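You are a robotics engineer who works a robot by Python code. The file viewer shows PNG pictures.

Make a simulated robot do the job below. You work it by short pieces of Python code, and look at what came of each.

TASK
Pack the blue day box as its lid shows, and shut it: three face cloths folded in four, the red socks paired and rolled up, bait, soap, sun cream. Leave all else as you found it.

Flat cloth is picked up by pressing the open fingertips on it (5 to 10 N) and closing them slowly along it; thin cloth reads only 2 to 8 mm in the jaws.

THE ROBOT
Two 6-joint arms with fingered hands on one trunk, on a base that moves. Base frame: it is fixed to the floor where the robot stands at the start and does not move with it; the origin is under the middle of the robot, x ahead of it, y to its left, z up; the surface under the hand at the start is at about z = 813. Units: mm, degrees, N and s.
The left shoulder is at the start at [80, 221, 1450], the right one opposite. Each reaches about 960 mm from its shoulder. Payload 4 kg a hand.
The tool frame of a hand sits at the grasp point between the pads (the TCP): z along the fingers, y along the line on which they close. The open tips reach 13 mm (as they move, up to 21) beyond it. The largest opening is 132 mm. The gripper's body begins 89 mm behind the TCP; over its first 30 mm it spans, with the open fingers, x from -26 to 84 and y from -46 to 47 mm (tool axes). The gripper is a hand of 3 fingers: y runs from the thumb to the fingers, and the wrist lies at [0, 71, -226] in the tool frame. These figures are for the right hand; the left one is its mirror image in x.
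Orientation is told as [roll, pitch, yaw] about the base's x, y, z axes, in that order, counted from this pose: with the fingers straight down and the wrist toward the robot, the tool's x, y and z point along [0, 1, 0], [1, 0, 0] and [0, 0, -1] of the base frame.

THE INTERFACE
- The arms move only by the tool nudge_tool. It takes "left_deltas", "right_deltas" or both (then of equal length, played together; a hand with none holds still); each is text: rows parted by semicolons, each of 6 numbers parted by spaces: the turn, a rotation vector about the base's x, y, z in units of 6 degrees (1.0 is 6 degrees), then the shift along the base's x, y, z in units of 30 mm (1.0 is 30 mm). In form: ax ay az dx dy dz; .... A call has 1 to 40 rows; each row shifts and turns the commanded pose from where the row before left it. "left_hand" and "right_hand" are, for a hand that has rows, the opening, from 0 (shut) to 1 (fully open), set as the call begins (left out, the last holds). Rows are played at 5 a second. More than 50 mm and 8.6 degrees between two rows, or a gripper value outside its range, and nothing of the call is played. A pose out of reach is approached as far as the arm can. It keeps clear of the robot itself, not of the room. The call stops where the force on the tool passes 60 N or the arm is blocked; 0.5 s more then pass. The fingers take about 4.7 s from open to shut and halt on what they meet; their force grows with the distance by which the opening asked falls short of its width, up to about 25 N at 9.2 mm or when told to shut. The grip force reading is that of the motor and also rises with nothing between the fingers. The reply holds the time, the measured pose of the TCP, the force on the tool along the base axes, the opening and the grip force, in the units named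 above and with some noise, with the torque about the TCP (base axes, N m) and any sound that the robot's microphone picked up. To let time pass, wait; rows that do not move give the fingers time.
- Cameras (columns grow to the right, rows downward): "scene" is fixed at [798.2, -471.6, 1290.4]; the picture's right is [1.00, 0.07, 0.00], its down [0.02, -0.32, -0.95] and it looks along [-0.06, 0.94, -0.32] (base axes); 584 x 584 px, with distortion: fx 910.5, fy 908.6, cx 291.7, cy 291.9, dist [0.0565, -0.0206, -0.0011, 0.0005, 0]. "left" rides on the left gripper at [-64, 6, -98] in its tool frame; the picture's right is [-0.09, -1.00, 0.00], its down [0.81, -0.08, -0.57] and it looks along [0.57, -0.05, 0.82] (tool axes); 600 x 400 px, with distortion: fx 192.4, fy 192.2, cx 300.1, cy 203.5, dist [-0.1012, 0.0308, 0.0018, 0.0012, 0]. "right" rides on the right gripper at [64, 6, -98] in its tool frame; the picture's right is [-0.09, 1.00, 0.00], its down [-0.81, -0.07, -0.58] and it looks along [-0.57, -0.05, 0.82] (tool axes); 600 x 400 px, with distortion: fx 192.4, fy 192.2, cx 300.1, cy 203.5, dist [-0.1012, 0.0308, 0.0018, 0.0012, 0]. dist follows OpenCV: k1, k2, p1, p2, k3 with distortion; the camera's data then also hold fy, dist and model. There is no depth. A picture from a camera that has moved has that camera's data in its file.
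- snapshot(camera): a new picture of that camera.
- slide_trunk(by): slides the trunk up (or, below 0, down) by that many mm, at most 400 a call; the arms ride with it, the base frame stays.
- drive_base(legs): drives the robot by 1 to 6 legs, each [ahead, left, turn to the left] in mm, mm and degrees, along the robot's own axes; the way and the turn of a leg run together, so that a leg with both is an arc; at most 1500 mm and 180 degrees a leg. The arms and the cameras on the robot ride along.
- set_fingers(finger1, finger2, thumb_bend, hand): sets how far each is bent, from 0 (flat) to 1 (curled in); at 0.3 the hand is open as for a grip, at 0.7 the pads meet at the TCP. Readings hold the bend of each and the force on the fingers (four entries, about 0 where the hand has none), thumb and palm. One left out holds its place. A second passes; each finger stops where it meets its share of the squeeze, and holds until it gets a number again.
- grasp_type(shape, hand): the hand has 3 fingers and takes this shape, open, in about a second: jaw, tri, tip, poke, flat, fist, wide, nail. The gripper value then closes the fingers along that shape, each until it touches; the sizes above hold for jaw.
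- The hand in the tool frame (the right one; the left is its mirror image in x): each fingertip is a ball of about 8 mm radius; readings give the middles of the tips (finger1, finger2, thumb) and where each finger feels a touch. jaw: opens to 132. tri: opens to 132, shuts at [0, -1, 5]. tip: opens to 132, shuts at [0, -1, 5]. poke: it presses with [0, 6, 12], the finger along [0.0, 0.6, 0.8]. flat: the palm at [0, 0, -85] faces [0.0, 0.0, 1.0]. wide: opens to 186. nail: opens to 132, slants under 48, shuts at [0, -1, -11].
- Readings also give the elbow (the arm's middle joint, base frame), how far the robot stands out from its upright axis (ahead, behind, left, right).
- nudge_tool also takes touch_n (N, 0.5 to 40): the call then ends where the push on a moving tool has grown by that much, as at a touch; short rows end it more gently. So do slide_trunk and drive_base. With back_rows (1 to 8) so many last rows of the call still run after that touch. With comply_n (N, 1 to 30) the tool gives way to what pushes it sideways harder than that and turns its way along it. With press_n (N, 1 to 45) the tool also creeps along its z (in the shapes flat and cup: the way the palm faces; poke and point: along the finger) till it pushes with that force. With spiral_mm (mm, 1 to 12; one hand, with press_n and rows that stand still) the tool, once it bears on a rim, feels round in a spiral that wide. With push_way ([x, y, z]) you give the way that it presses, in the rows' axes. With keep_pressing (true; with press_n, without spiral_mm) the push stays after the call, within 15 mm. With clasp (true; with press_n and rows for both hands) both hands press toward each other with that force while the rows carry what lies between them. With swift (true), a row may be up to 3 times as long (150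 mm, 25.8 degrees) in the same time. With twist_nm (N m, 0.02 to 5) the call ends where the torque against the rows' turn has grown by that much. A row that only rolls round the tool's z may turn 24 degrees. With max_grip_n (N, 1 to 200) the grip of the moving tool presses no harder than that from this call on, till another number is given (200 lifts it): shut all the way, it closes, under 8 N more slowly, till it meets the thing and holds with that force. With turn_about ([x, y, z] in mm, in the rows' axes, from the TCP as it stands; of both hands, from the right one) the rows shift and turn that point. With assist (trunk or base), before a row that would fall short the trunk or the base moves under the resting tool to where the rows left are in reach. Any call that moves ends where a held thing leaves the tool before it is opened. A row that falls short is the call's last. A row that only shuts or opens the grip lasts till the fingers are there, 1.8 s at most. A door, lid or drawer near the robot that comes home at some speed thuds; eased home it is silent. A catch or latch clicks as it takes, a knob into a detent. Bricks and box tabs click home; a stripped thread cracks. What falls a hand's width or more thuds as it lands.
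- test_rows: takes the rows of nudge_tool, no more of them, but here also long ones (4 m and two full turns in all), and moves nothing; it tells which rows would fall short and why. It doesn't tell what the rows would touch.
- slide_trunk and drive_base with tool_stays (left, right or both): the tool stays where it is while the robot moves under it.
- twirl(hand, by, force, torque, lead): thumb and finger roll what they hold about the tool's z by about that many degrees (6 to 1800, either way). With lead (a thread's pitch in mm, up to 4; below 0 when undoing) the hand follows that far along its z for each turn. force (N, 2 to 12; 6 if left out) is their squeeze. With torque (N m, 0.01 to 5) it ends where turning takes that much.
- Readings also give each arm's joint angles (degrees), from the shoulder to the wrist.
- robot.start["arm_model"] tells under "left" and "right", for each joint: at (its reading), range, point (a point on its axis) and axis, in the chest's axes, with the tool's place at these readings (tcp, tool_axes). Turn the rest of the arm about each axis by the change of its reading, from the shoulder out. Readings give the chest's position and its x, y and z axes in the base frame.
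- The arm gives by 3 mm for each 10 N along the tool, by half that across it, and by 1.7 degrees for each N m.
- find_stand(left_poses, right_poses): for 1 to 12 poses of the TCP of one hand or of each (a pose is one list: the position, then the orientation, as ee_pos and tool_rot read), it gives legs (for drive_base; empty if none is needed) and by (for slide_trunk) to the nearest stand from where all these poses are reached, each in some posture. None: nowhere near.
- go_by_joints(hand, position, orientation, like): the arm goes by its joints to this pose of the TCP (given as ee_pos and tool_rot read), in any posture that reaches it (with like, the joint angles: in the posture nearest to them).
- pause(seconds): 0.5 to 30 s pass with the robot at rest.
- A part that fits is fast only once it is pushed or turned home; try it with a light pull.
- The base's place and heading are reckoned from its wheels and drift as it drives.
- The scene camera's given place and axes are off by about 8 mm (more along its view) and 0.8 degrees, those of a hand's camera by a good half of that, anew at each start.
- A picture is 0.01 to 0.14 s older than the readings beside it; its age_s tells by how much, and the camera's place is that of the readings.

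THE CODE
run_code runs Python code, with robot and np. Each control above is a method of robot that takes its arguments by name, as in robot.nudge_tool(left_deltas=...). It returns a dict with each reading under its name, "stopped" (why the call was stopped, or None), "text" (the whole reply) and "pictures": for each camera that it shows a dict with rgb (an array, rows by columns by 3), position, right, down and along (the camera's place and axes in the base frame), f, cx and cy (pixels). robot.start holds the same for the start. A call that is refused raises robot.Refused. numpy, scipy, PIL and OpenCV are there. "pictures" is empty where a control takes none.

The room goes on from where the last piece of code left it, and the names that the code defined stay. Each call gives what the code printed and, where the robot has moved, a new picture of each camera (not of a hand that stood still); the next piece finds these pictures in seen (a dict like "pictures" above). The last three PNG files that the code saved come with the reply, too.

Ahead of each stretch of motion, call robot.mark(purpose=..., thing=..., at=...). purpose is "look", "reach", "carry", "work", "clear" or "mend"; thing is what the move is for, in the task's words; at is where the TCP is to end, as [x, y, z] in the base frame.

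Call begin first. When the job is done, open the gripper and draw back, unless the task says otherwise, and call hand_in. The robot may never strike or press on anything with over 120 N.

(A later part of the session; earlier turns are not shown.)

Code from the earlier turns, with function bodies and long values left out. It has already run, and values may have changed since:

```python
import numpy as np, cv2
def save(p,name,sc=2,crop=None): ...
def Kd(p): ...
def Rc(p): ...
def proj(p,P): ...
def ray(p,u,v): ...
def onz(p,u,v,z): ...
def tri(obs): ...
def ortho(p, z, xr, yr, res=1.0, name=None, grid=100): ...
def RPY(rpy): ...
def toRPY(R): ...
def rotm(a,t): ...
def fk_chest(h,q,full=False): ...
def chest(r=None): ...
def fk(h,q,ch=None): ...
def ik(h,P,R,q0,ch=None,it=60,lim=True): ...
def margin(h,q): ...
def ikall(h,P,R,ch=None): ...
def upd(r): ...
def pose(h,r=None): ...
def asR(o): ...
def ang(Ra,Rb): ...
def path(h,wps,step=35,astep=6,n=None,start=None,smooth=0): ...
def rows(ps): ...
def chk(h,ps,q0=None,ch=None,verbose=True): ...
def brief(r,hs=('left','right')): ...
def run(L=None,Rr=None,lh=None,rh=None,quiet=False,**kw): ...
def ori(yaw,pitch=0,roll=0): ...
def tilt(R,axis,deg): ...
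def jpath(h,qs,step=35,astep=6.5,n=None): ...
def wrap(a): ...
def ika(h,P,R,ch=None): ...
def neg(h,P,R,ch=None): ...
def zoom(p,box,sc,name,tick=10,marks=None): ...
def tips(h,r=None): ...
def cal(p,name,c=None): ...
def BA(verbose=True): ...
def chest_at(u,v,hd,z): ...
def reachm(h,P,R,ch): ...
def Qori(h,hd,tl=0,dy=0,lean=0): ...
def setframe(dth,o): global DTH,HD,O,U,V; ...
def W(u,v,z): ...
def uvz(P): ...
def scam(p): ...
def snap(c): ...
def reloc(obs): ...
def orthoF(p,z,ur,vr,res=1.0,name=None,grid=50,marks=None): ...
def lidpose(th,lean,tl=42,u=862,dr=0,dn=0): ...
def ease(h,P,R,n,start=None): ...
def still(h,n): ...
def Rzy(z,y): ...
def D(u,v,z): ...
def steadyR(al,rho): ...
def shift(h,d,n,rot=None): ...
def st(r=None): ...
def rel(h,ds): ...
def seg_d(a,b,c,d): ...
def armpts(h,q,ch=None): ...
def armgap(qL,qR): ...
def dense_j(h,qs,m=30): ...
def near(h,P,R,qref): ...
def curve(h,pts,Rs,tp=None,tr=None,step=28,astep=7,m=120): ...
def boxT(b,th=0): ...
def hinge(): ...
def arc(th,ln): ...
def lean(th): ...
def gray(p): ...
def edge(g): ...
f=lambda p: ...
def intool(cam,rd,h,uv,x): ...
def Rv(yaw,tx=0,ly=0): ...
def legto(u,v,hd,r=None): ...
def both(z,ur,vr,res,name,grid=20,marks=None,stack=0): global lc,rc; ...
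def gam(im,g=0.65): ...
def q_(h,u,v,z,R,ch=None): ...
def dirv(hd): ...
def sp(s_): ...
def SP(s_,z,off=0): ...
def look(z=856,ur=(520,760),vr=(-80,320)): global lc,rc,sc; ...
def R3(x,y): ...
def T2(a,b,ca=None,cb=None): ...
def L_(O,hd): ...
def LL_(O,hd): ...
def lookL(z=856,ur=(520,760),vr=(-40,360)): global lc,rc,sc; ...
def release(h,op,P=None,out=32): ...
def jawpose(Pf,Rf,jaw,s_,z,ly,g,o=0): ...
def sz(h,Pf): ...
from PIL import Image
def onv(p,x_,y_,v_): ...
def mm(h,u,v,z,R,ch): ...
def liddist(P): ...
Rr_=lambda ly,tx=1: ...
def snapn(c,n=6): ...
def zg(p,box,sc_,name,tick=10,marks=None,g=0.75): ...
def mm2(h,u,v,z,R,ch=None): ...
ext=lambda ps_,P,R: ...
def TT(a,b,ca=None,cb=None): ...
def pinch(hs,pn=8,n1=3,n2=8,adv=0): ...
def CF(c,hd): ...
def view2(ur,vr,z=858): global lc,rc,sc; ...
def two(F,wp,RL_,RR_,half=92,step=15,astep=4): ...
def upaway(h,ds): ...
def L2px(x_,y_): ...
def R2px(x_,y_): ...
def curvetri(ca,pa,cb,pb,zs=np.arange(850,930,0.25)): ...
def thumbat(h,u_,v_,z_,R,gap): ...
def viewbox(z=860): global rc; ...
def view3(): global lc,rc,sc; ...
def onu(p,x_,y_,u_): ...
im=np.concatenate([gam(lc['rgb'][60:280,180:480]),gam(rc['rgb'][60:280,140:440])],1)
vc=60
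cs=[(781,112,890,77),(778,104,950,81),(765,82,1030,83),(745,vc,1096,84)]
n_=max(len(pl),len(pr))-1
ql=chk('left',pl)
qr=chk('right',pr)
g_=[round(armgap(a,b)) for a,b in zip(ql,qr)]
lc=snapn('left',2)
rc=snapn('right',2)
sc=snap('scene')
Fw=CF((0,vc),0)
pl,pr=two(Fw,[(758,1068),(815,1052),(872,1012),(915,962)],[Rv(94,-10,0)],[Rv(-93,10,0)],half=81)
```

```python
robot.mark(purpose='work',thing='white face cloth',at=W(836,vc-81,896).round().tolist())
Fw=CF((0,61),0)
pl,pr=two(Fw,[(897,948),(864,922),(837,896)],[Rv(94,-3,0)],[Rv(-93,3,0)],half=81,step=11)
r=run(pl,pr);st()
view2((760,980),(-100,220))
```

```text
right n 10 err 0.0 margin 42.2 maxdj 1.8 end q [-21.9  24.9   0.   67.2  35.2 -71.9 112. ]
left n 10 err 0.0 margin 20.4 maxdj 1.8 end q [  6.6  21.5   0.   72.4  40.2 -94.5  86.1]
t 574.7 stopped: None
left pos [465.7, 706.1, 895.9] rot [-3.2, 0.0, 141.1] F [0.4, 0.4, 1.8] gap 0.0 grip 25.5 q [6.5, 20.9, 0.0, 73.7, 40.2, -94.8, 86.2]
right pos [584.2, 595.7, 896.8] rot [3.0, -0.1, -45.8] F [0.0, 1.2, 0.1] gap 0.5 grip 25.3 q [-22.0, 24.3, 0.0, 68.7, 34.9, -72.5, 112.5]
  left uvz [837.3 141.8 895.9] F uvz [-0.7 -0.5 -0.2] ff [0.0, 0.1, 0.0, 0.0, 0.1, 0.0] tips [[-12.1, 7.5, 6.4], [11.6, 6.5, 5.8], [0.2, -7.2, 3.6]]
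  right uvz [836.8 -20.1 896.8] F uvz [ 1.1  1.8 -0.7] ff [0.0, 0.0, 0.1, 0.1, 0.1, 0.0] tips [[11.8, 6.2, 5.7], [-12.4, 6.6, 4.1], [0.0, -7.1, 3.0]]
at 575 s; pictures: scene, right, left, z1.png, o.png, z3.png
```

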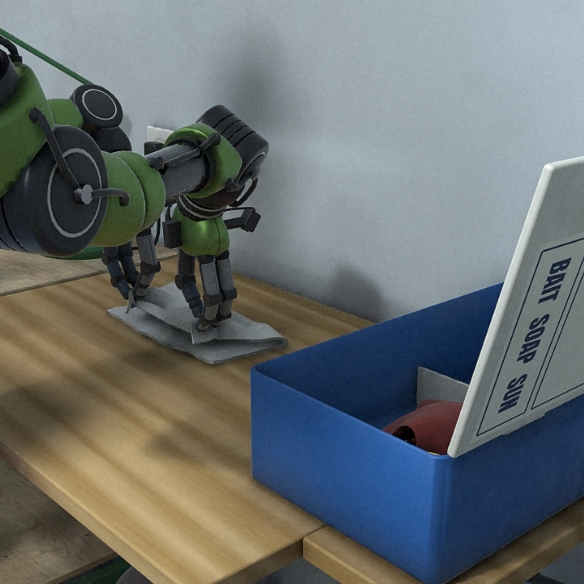

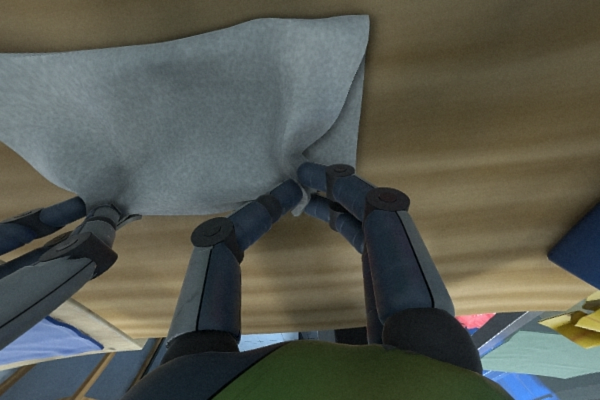

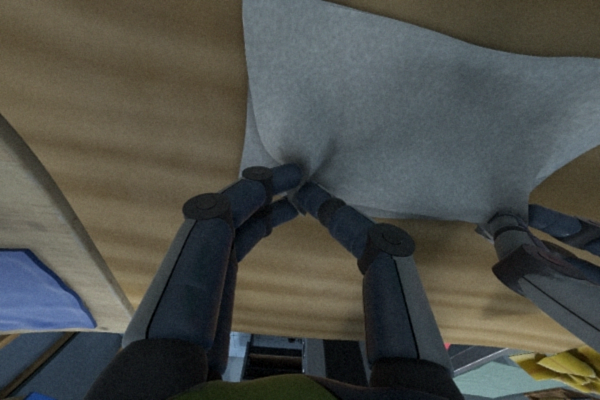

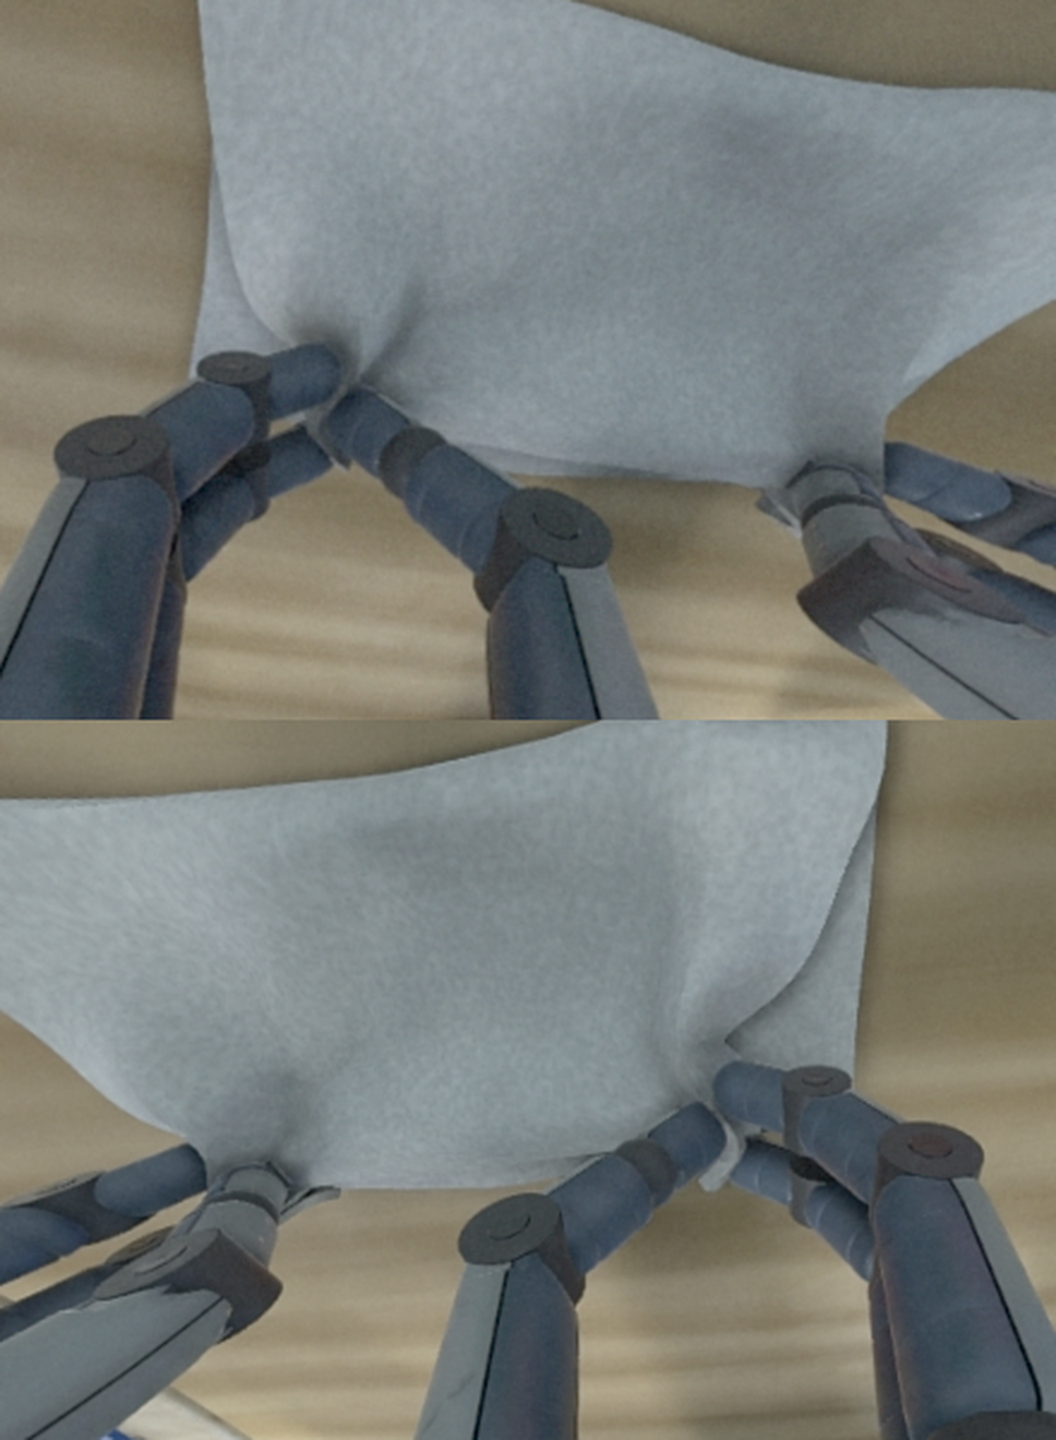

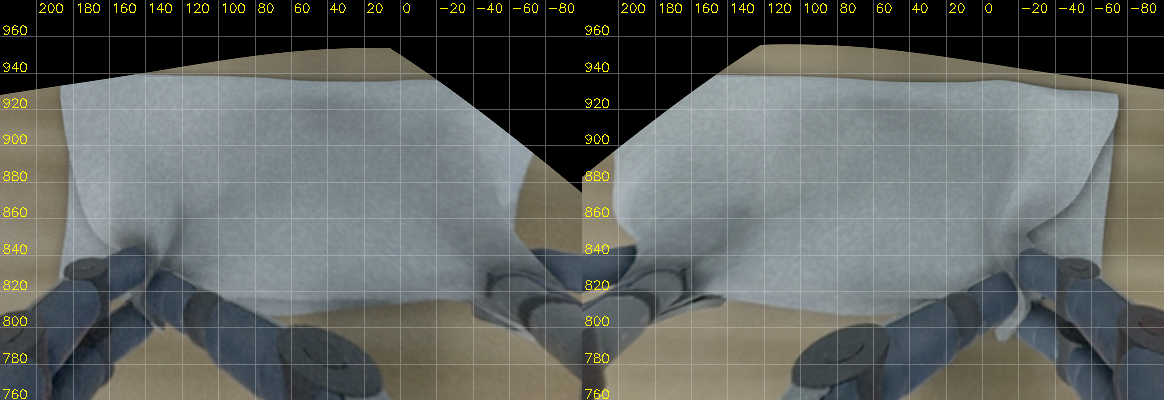

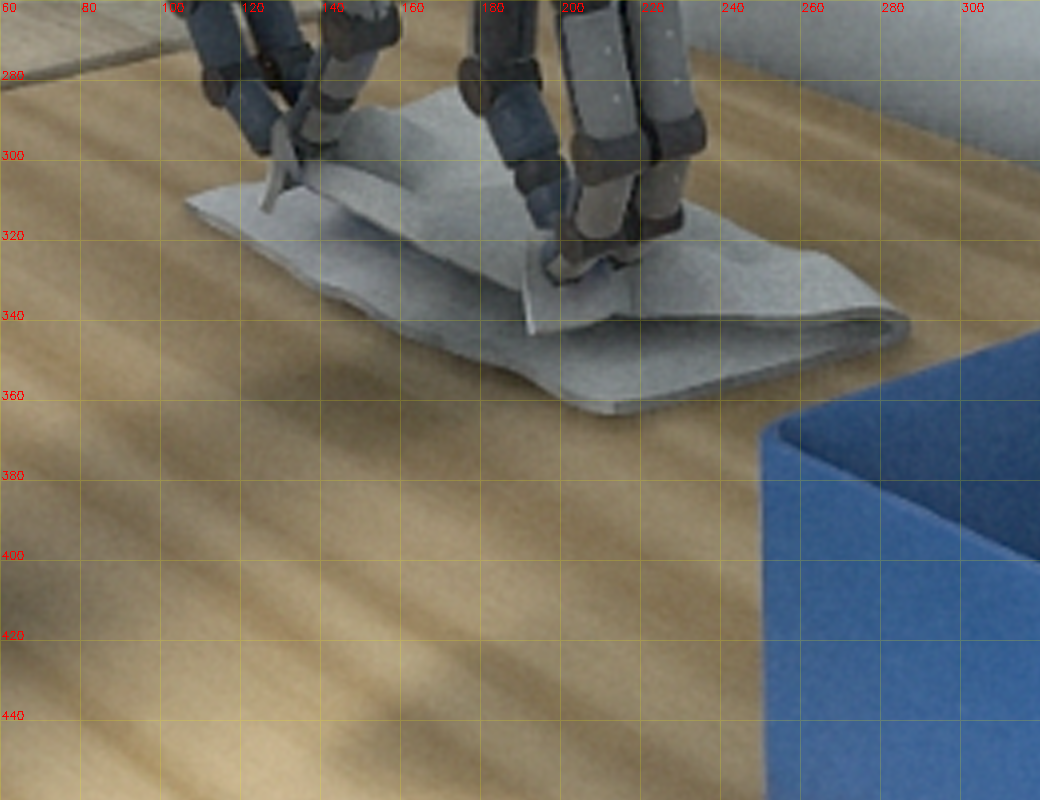

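```python
pl,pr=two(Fw,[(829,892)],[Rv(94,-3,0)],[Rv(-93,3,0)],half=81,step=5)
r=run(pl,pr,quiet=True)
robot.mark(purpose='clear',thing='white face cloth',at=W(850,-30,945).round().tolist())
ds=[(0,3,0),(0,7,0),(0,11,1),(0,15,4),(0,18,12),(4,20,26),(12,20,42),(22,20,54)]
pl=upaway('left',ds)
pr=upaway('right',[(0,-3,0),(0,-7,0),(0,-11,1),(0,-15,4),(0,-18,12),(4,-18,26),(12,-14,42),(22,-6,54)])
r=run(pl,pr,lh=0.24,rh=0.34);st()
view2((760,980),(-100,220),z=860)
```

```text
right n 2 err 0.0 margin 43.0 maxdj 1.6 end q [-22.2  23.8   0.   68.2  35.1 -71.7 112.2]
left n 2 err 0.0 margin 20.5 maxdj 1.6 end q [  6.7  20.3   0.   73.4  40.2 -94.5  85.9]
t 578.0 stopped: None
left pos [460.1, 730.1, 945.5] rot [-2.7, -0.3, 141.1] F [-0.3, 0.6, 0.8] gap 32.8 grip 0.1 q [8.3, 24.2, 0.0, 77.0, 40.6, -101.3, 89.4]
right pos [598.2, 602.1, 945.7] rot [3.1, 0.1, -45.8] F [0.1, 0.2, -0.7] gap 45.5 grip 0.1 q [-20.7, 25.8, 0.0, 74.4, 34.4, -78.9, 115.6]
  left uvz [851.2 162.2 945.5] F uvz [-1.   0.2 -1.2] ff [0.0, 0.0, 0.0, 0.0, 0.0, 0.1] tips [[-11.6, 24.5, 4.8], [11.8, 24.5, 5.2], [0.7, -24.5, 4.0]]
  right uvz [851.  -26.1 945.7] F uvz [ 0.4  1.  -1.5] ff [0.1, 0.0, 0.0, 0.0, 0.0, 0.0] tips [[11.6, 31.0, 5.2], [-11.4, 30.5, 5.2], [0.2, -32.1, 3.8]]
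at 578 s; pictures: scene, right, left, z1.png, o.png, z3.png
```

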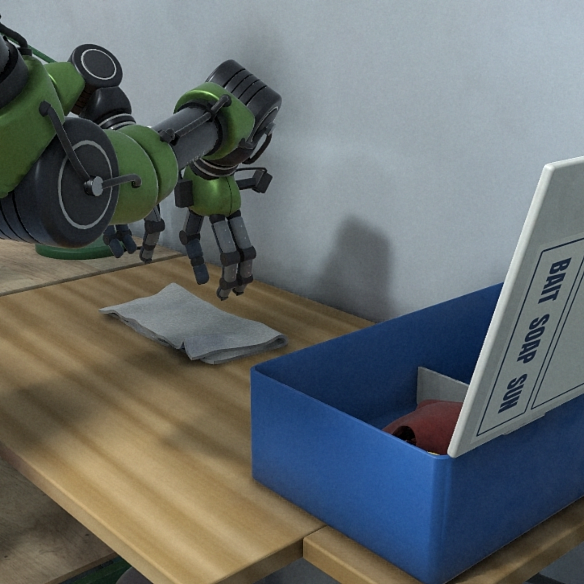

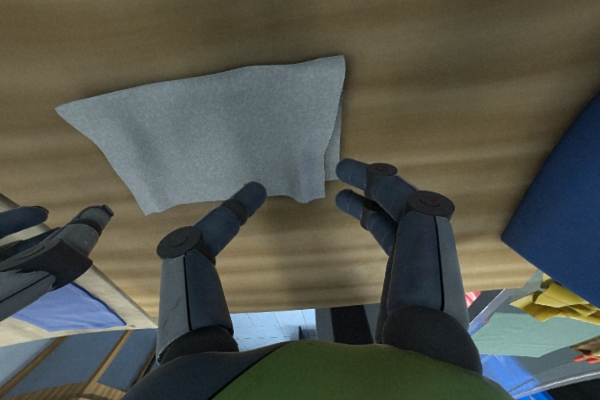

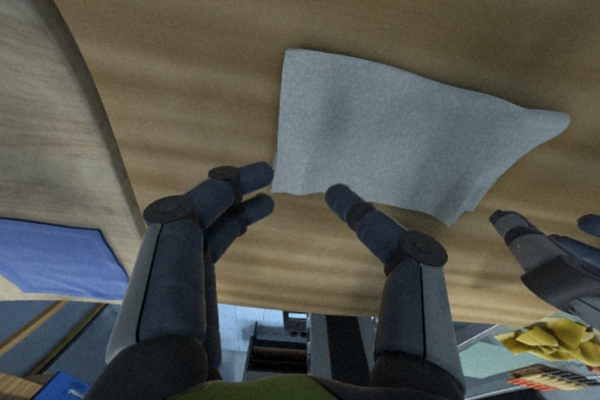

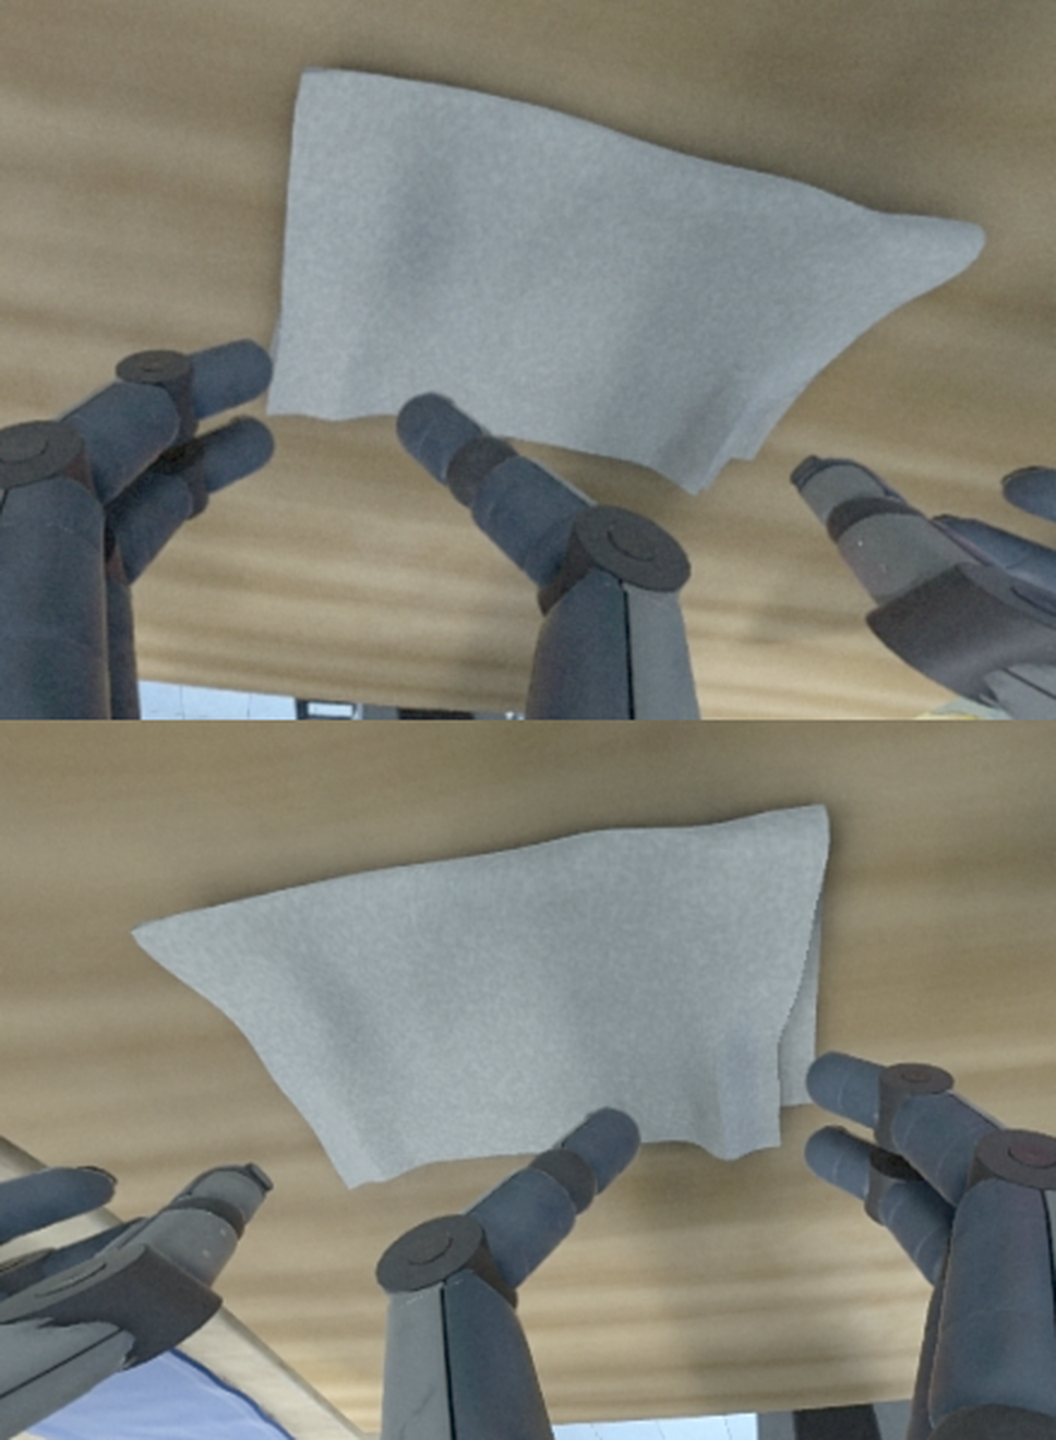

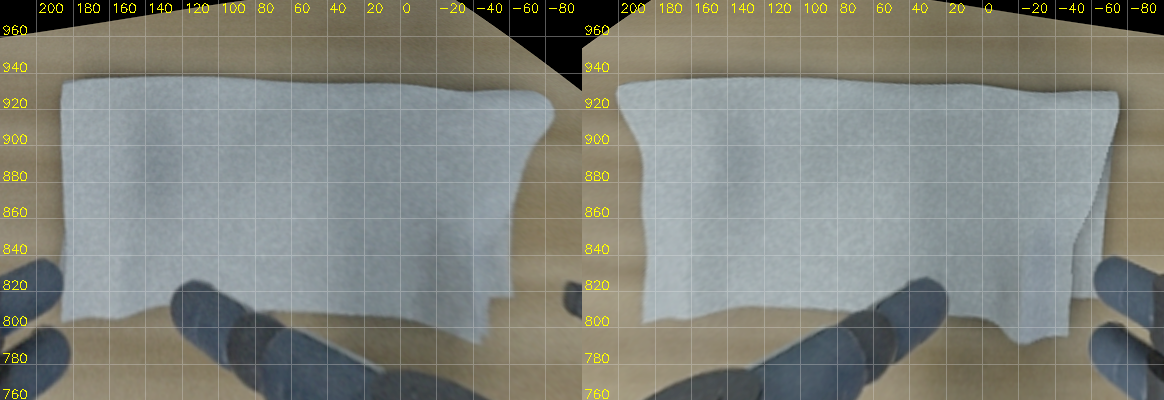

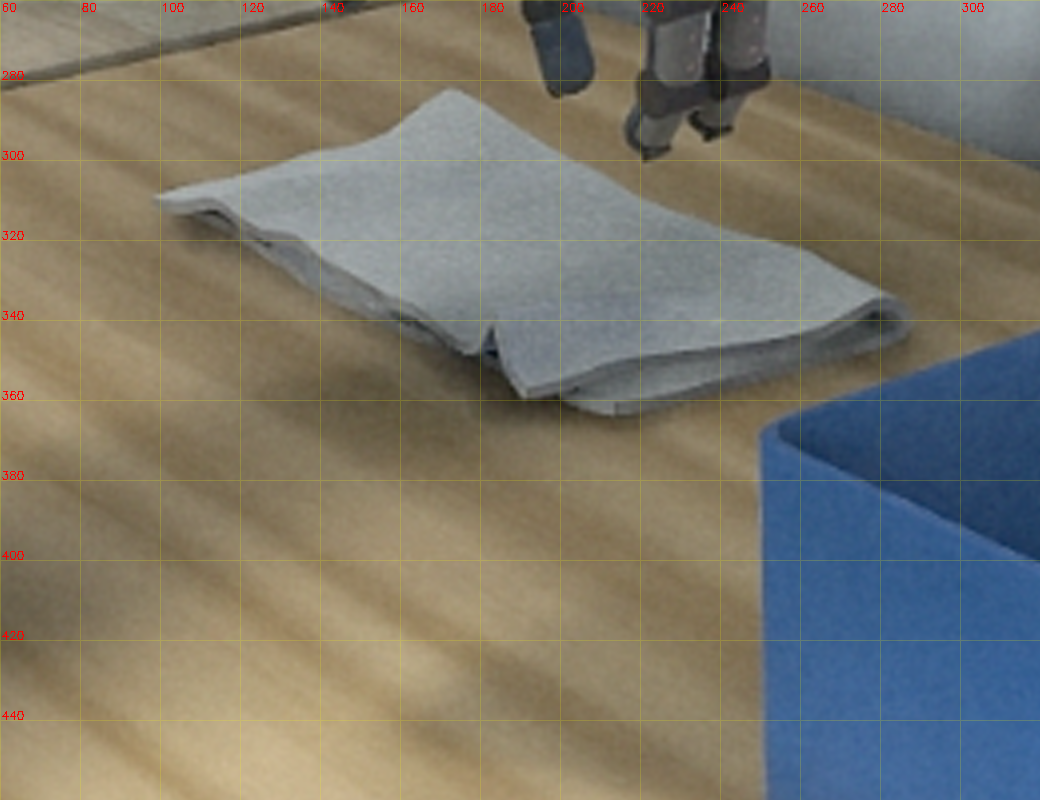

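```python
robot.mark(purpose='reach',thing='white face cloth',at=W(871,66,875).round().tolist())
pl=curve('left',[W(835,215,965),W(800,265,975)],[Rv(94,-10,0)],step=14,astep=3)
pr=curve('right',[W(862,20,938),W(870,60,908),W(871,66,876)],[Rv(-90,7,0)],step=11,astep=3)
n_=max(len(pl),len(pr))-1
pl=path('left',pl[1:],n=n_);pr=path('right',pr[1:],n=n_)
ql=chk('left',pl);qr=chk('right',pr);g_=[round(armgap(a,b)) for a,b in zip(ql,qr)];print(g_)
assert min(g_)>110
r=run(pl,pr,quiet=True);st()
rc=snapn('right',2)
b=orthoF(rc,860,(780,960),(-90,210),0.3,None,20);Image.fromarray(b).save('o.png')
```

```text
left n 13 err 0.0 margin 5.3 maxdj 1.6 end q [  21.9   18.5    0.    89.5   43.4 -109.7   79.8]
right n 13 err 0.0 margin 36.5 maxdj 3.4 end q [-28.4  39.7   0.   38.5  37.1 -55.7 103.9]
[187, 186, 185, 183, 183, 182, 181, 182, 182, 184, 188, 194, 200, 207]
  left uvz [799.4 265.7 975.3] F uvz [-0.5  0.1 -0.4] ff [0.1, 0.0, 0.0, 0.1, 0.0, 0.0] tips [[-11.6, 24.5, 4.8], [11.8, 24.5, 5.2], [0.7, -24.5, 4.0]]
  right uvz [871.2  66.9 875.7] F uvz [0.4 0.1 0. ] ff [0.1, 0.0, 0.1, 0.1, 0.0, 0.1] tips [[11.6, 31.0, 5.2], [-11.4, 30.5, 5.2], [0.2, -32.1, 3.8]]
at 581 s; pictures: scene, right, left, o.png
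```

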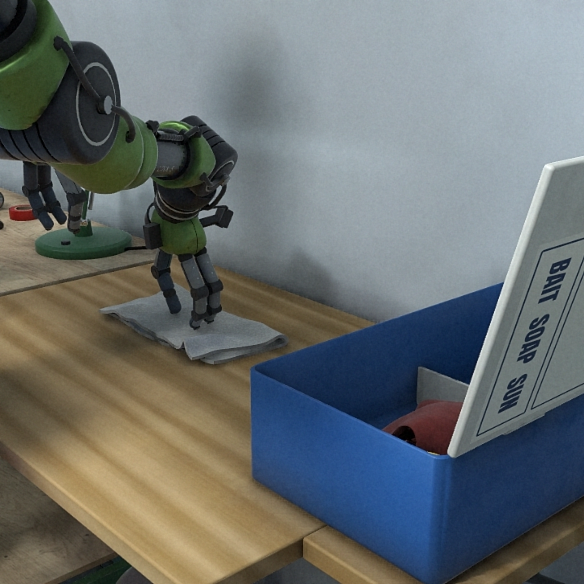

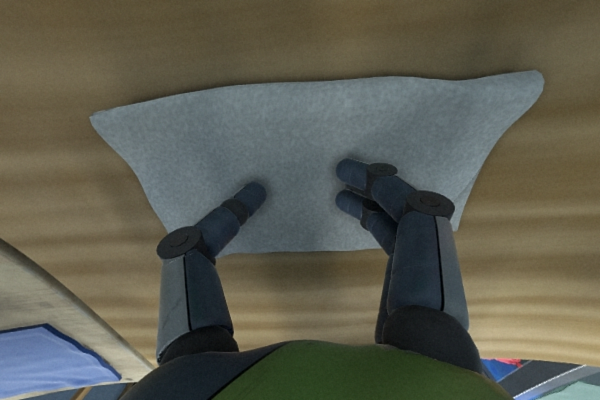

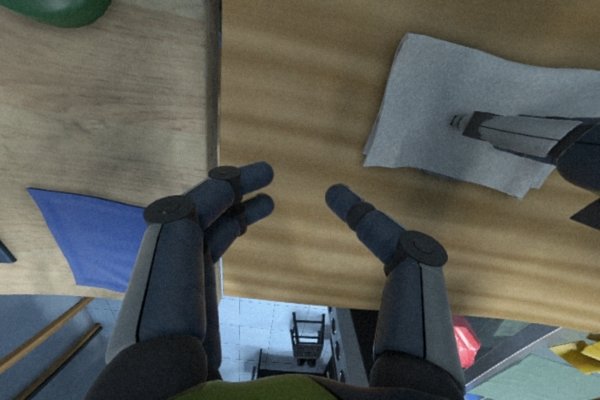

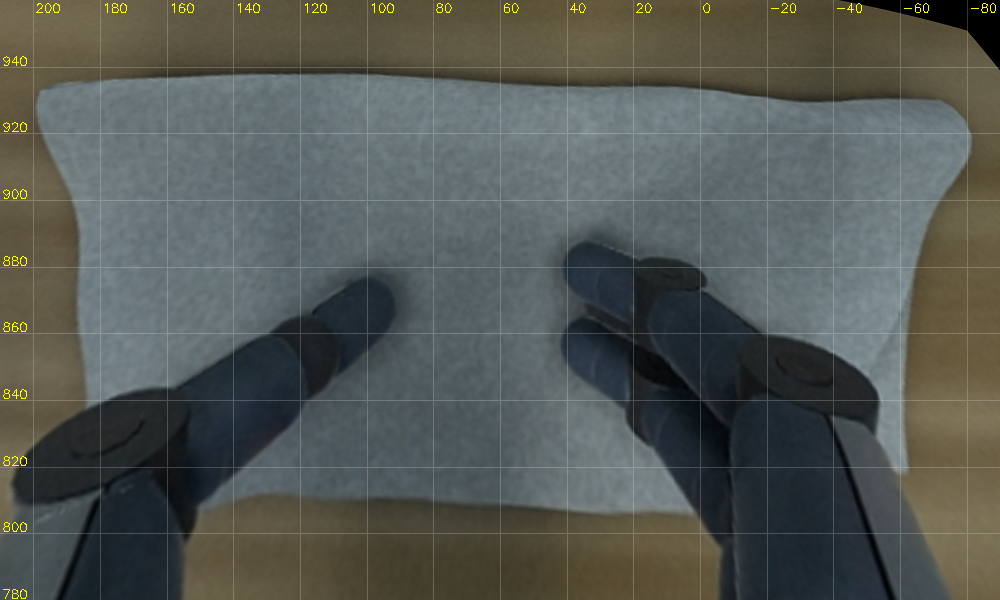

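```python
r=pinch('right',pn=10,n1=3,n2=10)
rc=snapn('right',2);lc=snapn('left',2)
zg(rc,(80,40,560,300),2.6,'z2.png',tick=20)
```

```text
pressed [('right', [872.6, 67.1, 869.5])] None
t 586.9 stopped: None
right pos [545.9, 682.5, 868.6] rot [7.0, 0.0, -43.0] F [0.8, -1.3, 9.6] gap 11.2 grip 24.9 q [-28.4, 40.5, 0.0, 36.0, 37.7, -54.2, 102.9]
  left uvz [799.1 265.4 975.7] F uvz [-0.1  0.3 -0.6] ff [0.0, 0.0, 0.0, 0.1, 0.0, 0.0] tips [[-11.6, 24.5, 4.8], [11.8, 24.5, 5.2], [0.7, -24.5, 4.0]]
  right uvz [874.5  66.9 868.6] F uvz [-0.2 -0.5  8.8] ff [0.0, 0.0, 0.0, 0.0, 0.0, 0.1] tips [[11.6, 9.2, 4.8], [-11.9, 13.1, 3.2], [-0.7, -10.8, 1.7]]
at 587 s; pictures: scene, right, z2.png
```

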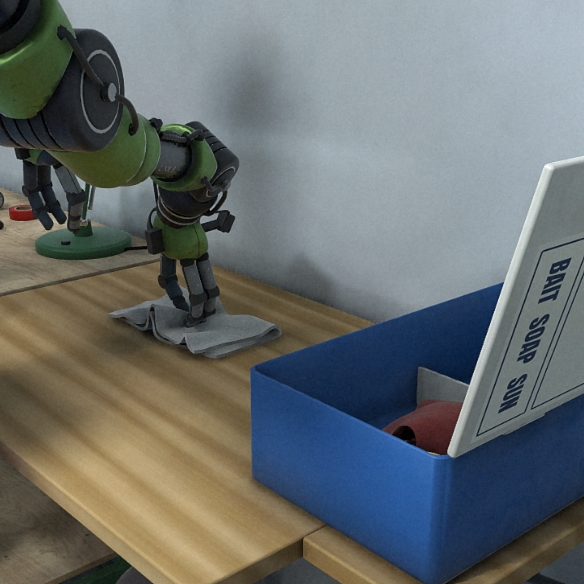

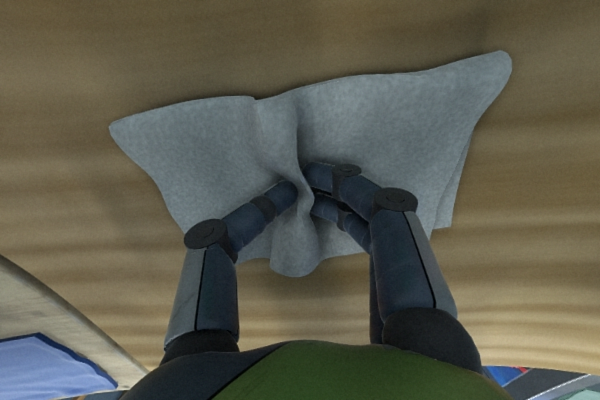

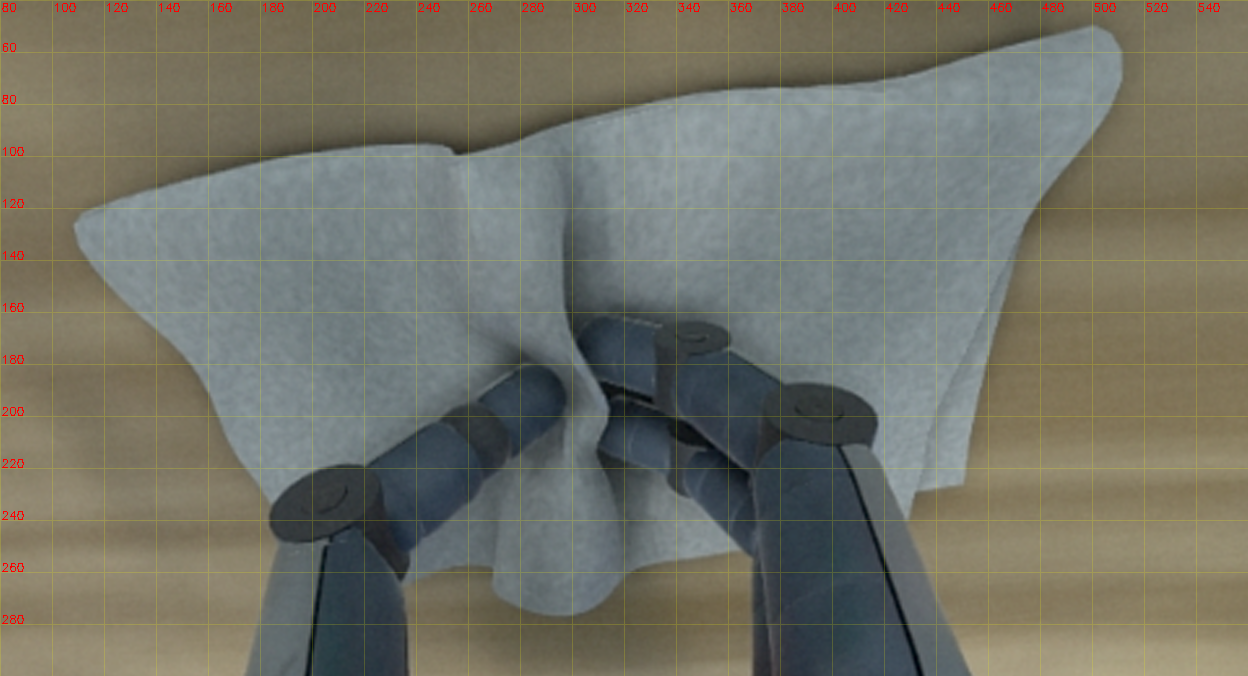

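```python
robot.mark(purpose='carry',thing='white face cloth',at=W(995,-468,932).round().tolist())
pr=curve('right',[W(874,67,900),W(874,66,965),W(880,58,1005),W(905,15,1035)],[Rv(-90,10,0)],step=14,astep=3)
qr=chk('right',pr)
r=run(None,pr);st()
rc=snapn('right',2);lc=snapn('left',3);sc=snapn('scene',2)
zg(rc,(140,60,460,330),3.5,'z2.png',tick=20)
zg(lc,(380,0,600,220),4.5,'z1.png',tick=20)
zg(sc,(140,180,340,380),5,'z3.png',tick=20)
```

```text
right n 15 err 0.0 margin 30.1 maxdj 6.1 end q [-22.9  36.6   0.   70.4  31.7 -80.5 114.9]
t 590.4 stopped: None
right pos [603.9, 667.8, 1030.0] rot [9.7, 0.0, -42.5] F [-0.7, 0.8, -0.1] gap 10.5 grip 25.4 q [-23.1, 35.4, 0.0, 72.3, 31.7, -81.2, 115.1]
  left uvz [799.4 265.2 975.2] F uvz [-0.8  0.1 -0.6] ff [0.0, 0.0, 0.1, 0.1, 0.0, 0.1] tips [[-11.6, 24.5, 4.8], [11.8, 24.5, 5.2], [0.7, -24.5, 4.0]]
  right uvz [ 903.1   14.4 1030. ] F uvz [ 0.3  2.  -0.9] ff [0.0, 0.0, 0.1, 0.0, 0.0, 0.1] tips [[12.4, 8.3, 4.0], [-11.7, 10.9, 2.8], [-0.7, -10.8, 1.7]]
at 592 s; pictures: scene, right, z2.png, z1.png, z3.png
```

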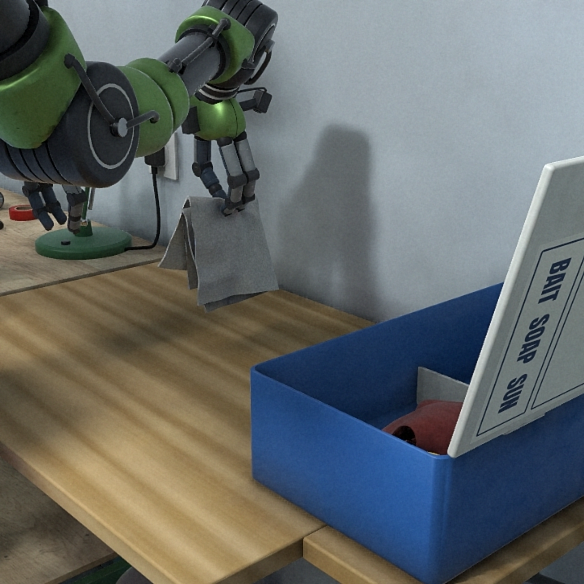

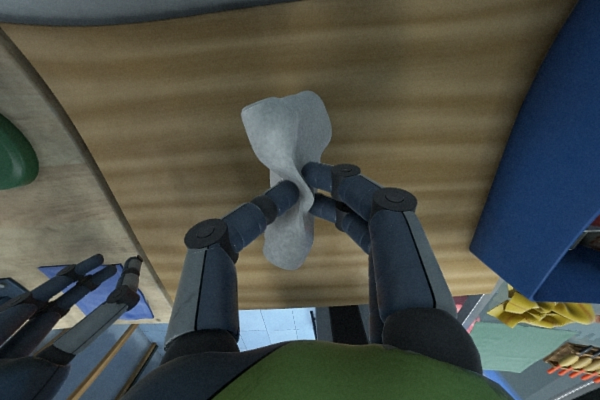

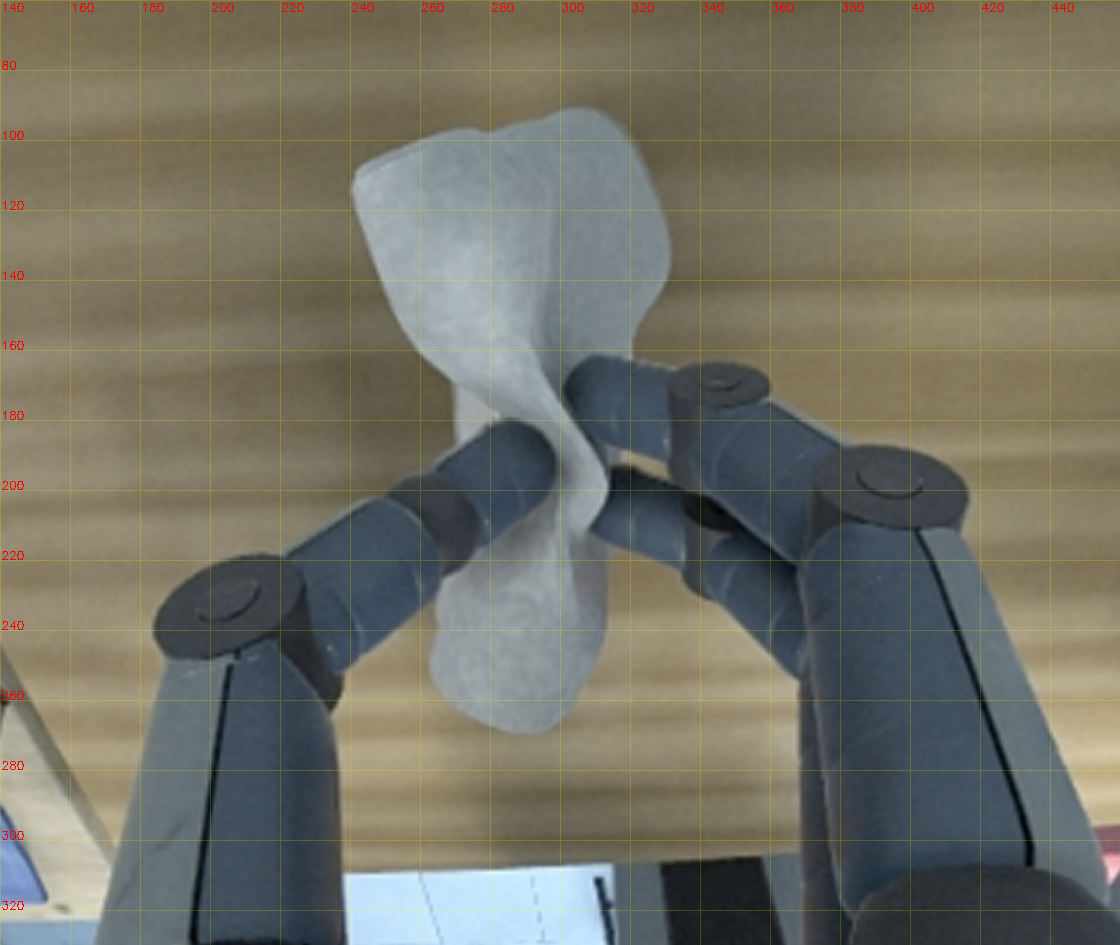

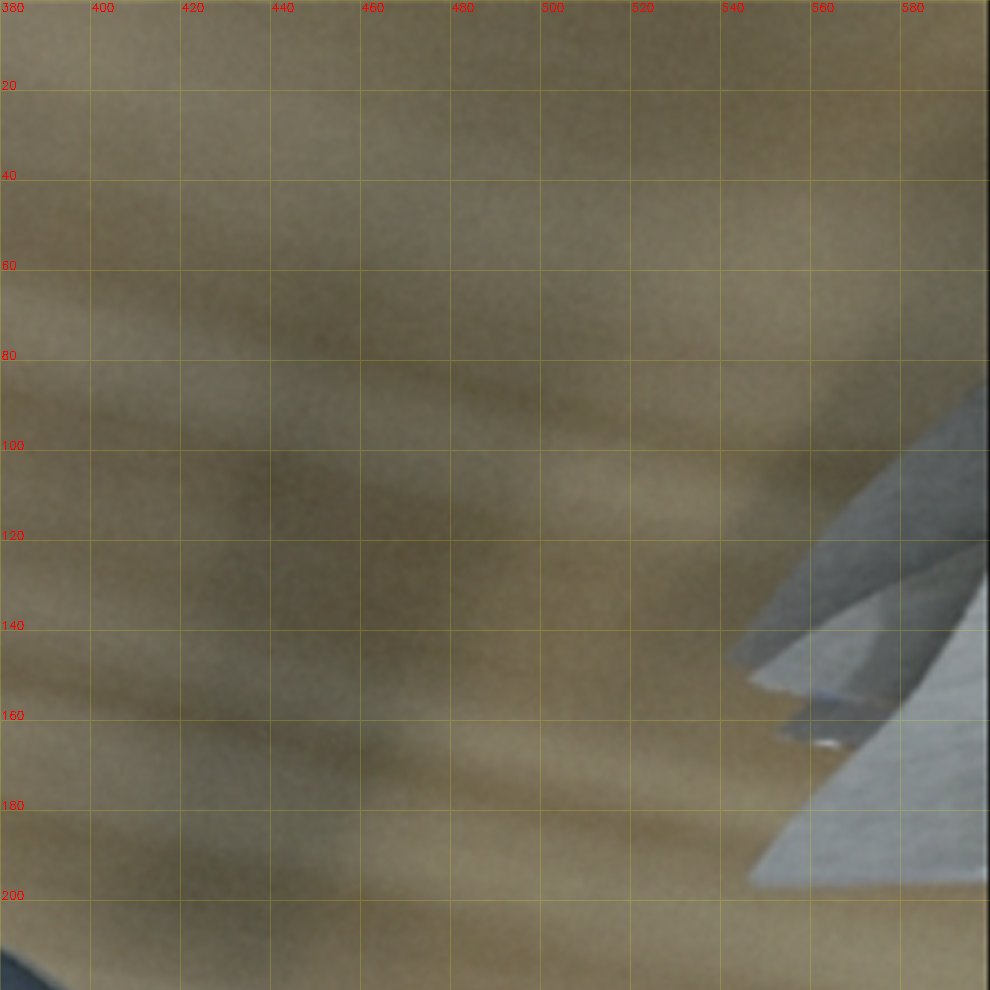

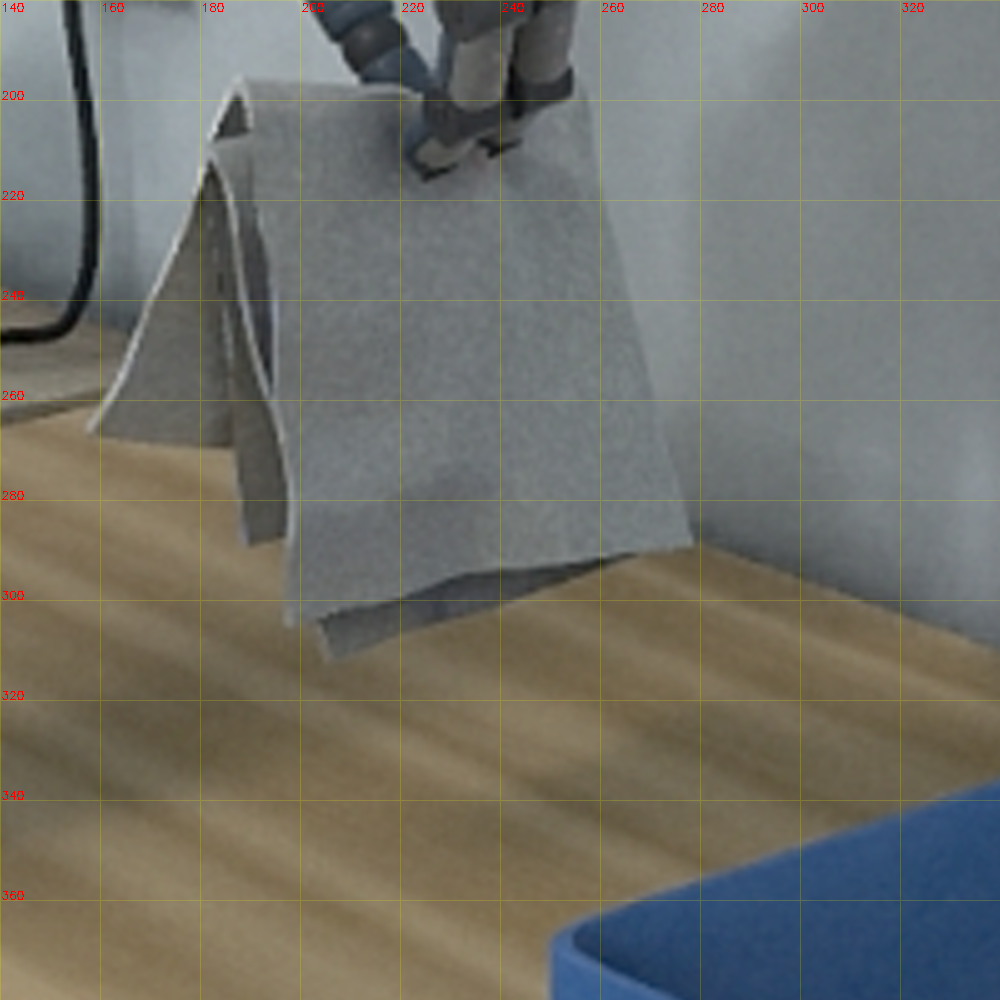

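```python
S_=[(157.5,266.5),(189,289),(206,312),(197,305)];L_=[(546,196),(553,164),(546,151),(541,147),(564,165)]
for a in S_:
    print(a,[(b,T2(a,b,sc,lc)[0].round(0).tolist(),T2(a,b,sc,lc)[1][0]) for b in L_ if T2(a,b,sc,lc)[1][0]<12])
print([ (v_,uvz(onv(sc,278,289,v_)).round(0)) for v_ in (14,0,-15)] if 1 else '')
```

```text
(157.5, 266.5) [((546, 196), [823.0, 59.0, 948.0], 1.5), ((553, 164), [842.0, 77.0, 944.0], 5.7), ((546, 151), [849.0, 86.0, 941.0], 6.7), ((541, 147), [851.0, 90.0, 940.0], 6.6), ((564, 165), [841.0, 73.0, 946.0], 7.2)]
(189, 289) [((546, 196), [826.0, 9.0, 923.0], 11.4), ((553, 164), [849.0, 29.0, 918.0], 2.8), ((546, 151), [858.0, 40.0, 914.0], 1.6), ((541, 147), [861.0, 44.0, 912.0], 1.8), ((564, 165), [848.0, 24.0, 920.0], 0.9)]
(206, 312) [((553, 164), [850.0, -6.0, 895.0], 3.2), ((546, 151), [860.0, 6.0, 890.0], 1.8), ((541, 147), [863.0, 11.0, 888.0], 2.0), ((564, 165), [848.0, -10.0, 898.0], 1.1)]
(197, 305) [((546, 196), [823.0, -13.0, 909.0], 10.4), ((553, 164), [848.0, 8.0, 902.0], 1.1), ((546, 151), [858.0, 20.0, 898.0], 0.3), ((541, 147), [861.0, 24.0, 896.0], 0.1), ((564, 165), [847.0, 3.0, 905.0], 1.0)]
[(14, array([ 688., -716.,  891.])), (0, array([ 669., -716.,  898.])), (-15, array([ 649., -717.,  904.]))]
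at 592 s; pictures: none, as the robot has not moved
```

```python
print([ (v_,onv(sc,278,289,v_).round(0)) for v_ in (25,10,-5)])
wpw=[(950,-110,1050),(986,-235,1058),(990,-305,1045),(991,-365,1015),(992,-410,992)]
pr=curve('right',[W(*p) for p in wpw],[Rv(-90,12,0),Rv(-90,12,0),Rv(-90,12,8)],step=17,astep=3)
qr=chk('right',pr);print([round(liddist(armpts('right',q)['wr'])) for q in qr])
pr2=path('right',[(W(993,-445,962),Rv(-90,12,14)),(W(996,-470,933),Rv(-90,12,18))],step=10,start=pr[-1])
qr2=chk('right',pr2,q0=qr[-1]);print([round(liddist(armpts('right',q)['wr'])) for q in qr2])
```

```text
[(25, array([1003.,   25.,  887.])), (10, array([990.,  10., 893.])), (-5, array([977.,  -5., 900.]))]
right n 27 err 0.0 margin 18.7 maxdj 2.1 end q [ 15.5  41.5   0.   55.5  33.8 -92.4  77.3]
[529, 515, 501, 486, 472, 458, 443, 428, 413, 398, 383, 368, 353, 338, 323, 307, 291, 275, 259, 245, 232, 219, 206, 193, 180, 167, 154, 142]
right n 9 err 0.0 margin 22.6 maxdj 2.6 end q [ 17.1  44.8   0.   40.2  24.6 -79.9  70.6]
[142, 138, 135, 131, 128, 124, 120, 116, 113, 109]
at 592 s; pictures: none, as the robot has not moved
```

```python
wpw=[(945,-110,1050),(977,-235,1056),(982,-305,1042),(986,-360,1014),(988,-400,994)]
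pr=curve('right',[W(*p) for p in wpw],[Rv(-90,11,0),Rv(-90,11,0),Rv(-90,11,8)],step=17,astep=3)
qr=chk('right',pr)
r=run(None,pr);st()
viewbox(930)
sc=snapn('scene',2);zg(sc,(340,220,560,440),5,'z3.png',tick=20)
```

```text
right n 26 err 0.0 margin 17.7 maxdj 2.1 end q [ 14.6  41.1   0.   56.8  33.5 -93.5  79. ]
t 597.5 stopped: None
right pos [966.5, 448.3, 994.2] rot [11.5, -8.0, -44.2] F [-0.1, 1.1, 0.0] gap 10.8 grip 25.9 q [14.7, 39.9, 0.0, 59.4, 33.6, -94.3, 79.2]
  left uvz [799.4 264.5 975.4] F uvz [-0.8  0.2 -0.6] ff [0.1, 0.1, 0.0, 0.0, 0.1, 0.0] tips [[-11.6, 24.5, 4.8], [11.8, 24.5, 5.2], [0.7, -24.5, 4.0]]
  right uvz [ 988.2 -400.9  994.2] F uvz [ 0.9  1.8 -0.8] ff [0.0, 0.1, 0.1, 0.1, 0.0, 0.0] tips [[12.3, 9.1, 5.2], [-11.7, 10.9, 2.8], [-0.1, -8.9, 1.8]]
at 598 s; pictures: scene, right, z2.png, o.png, z3.png
```

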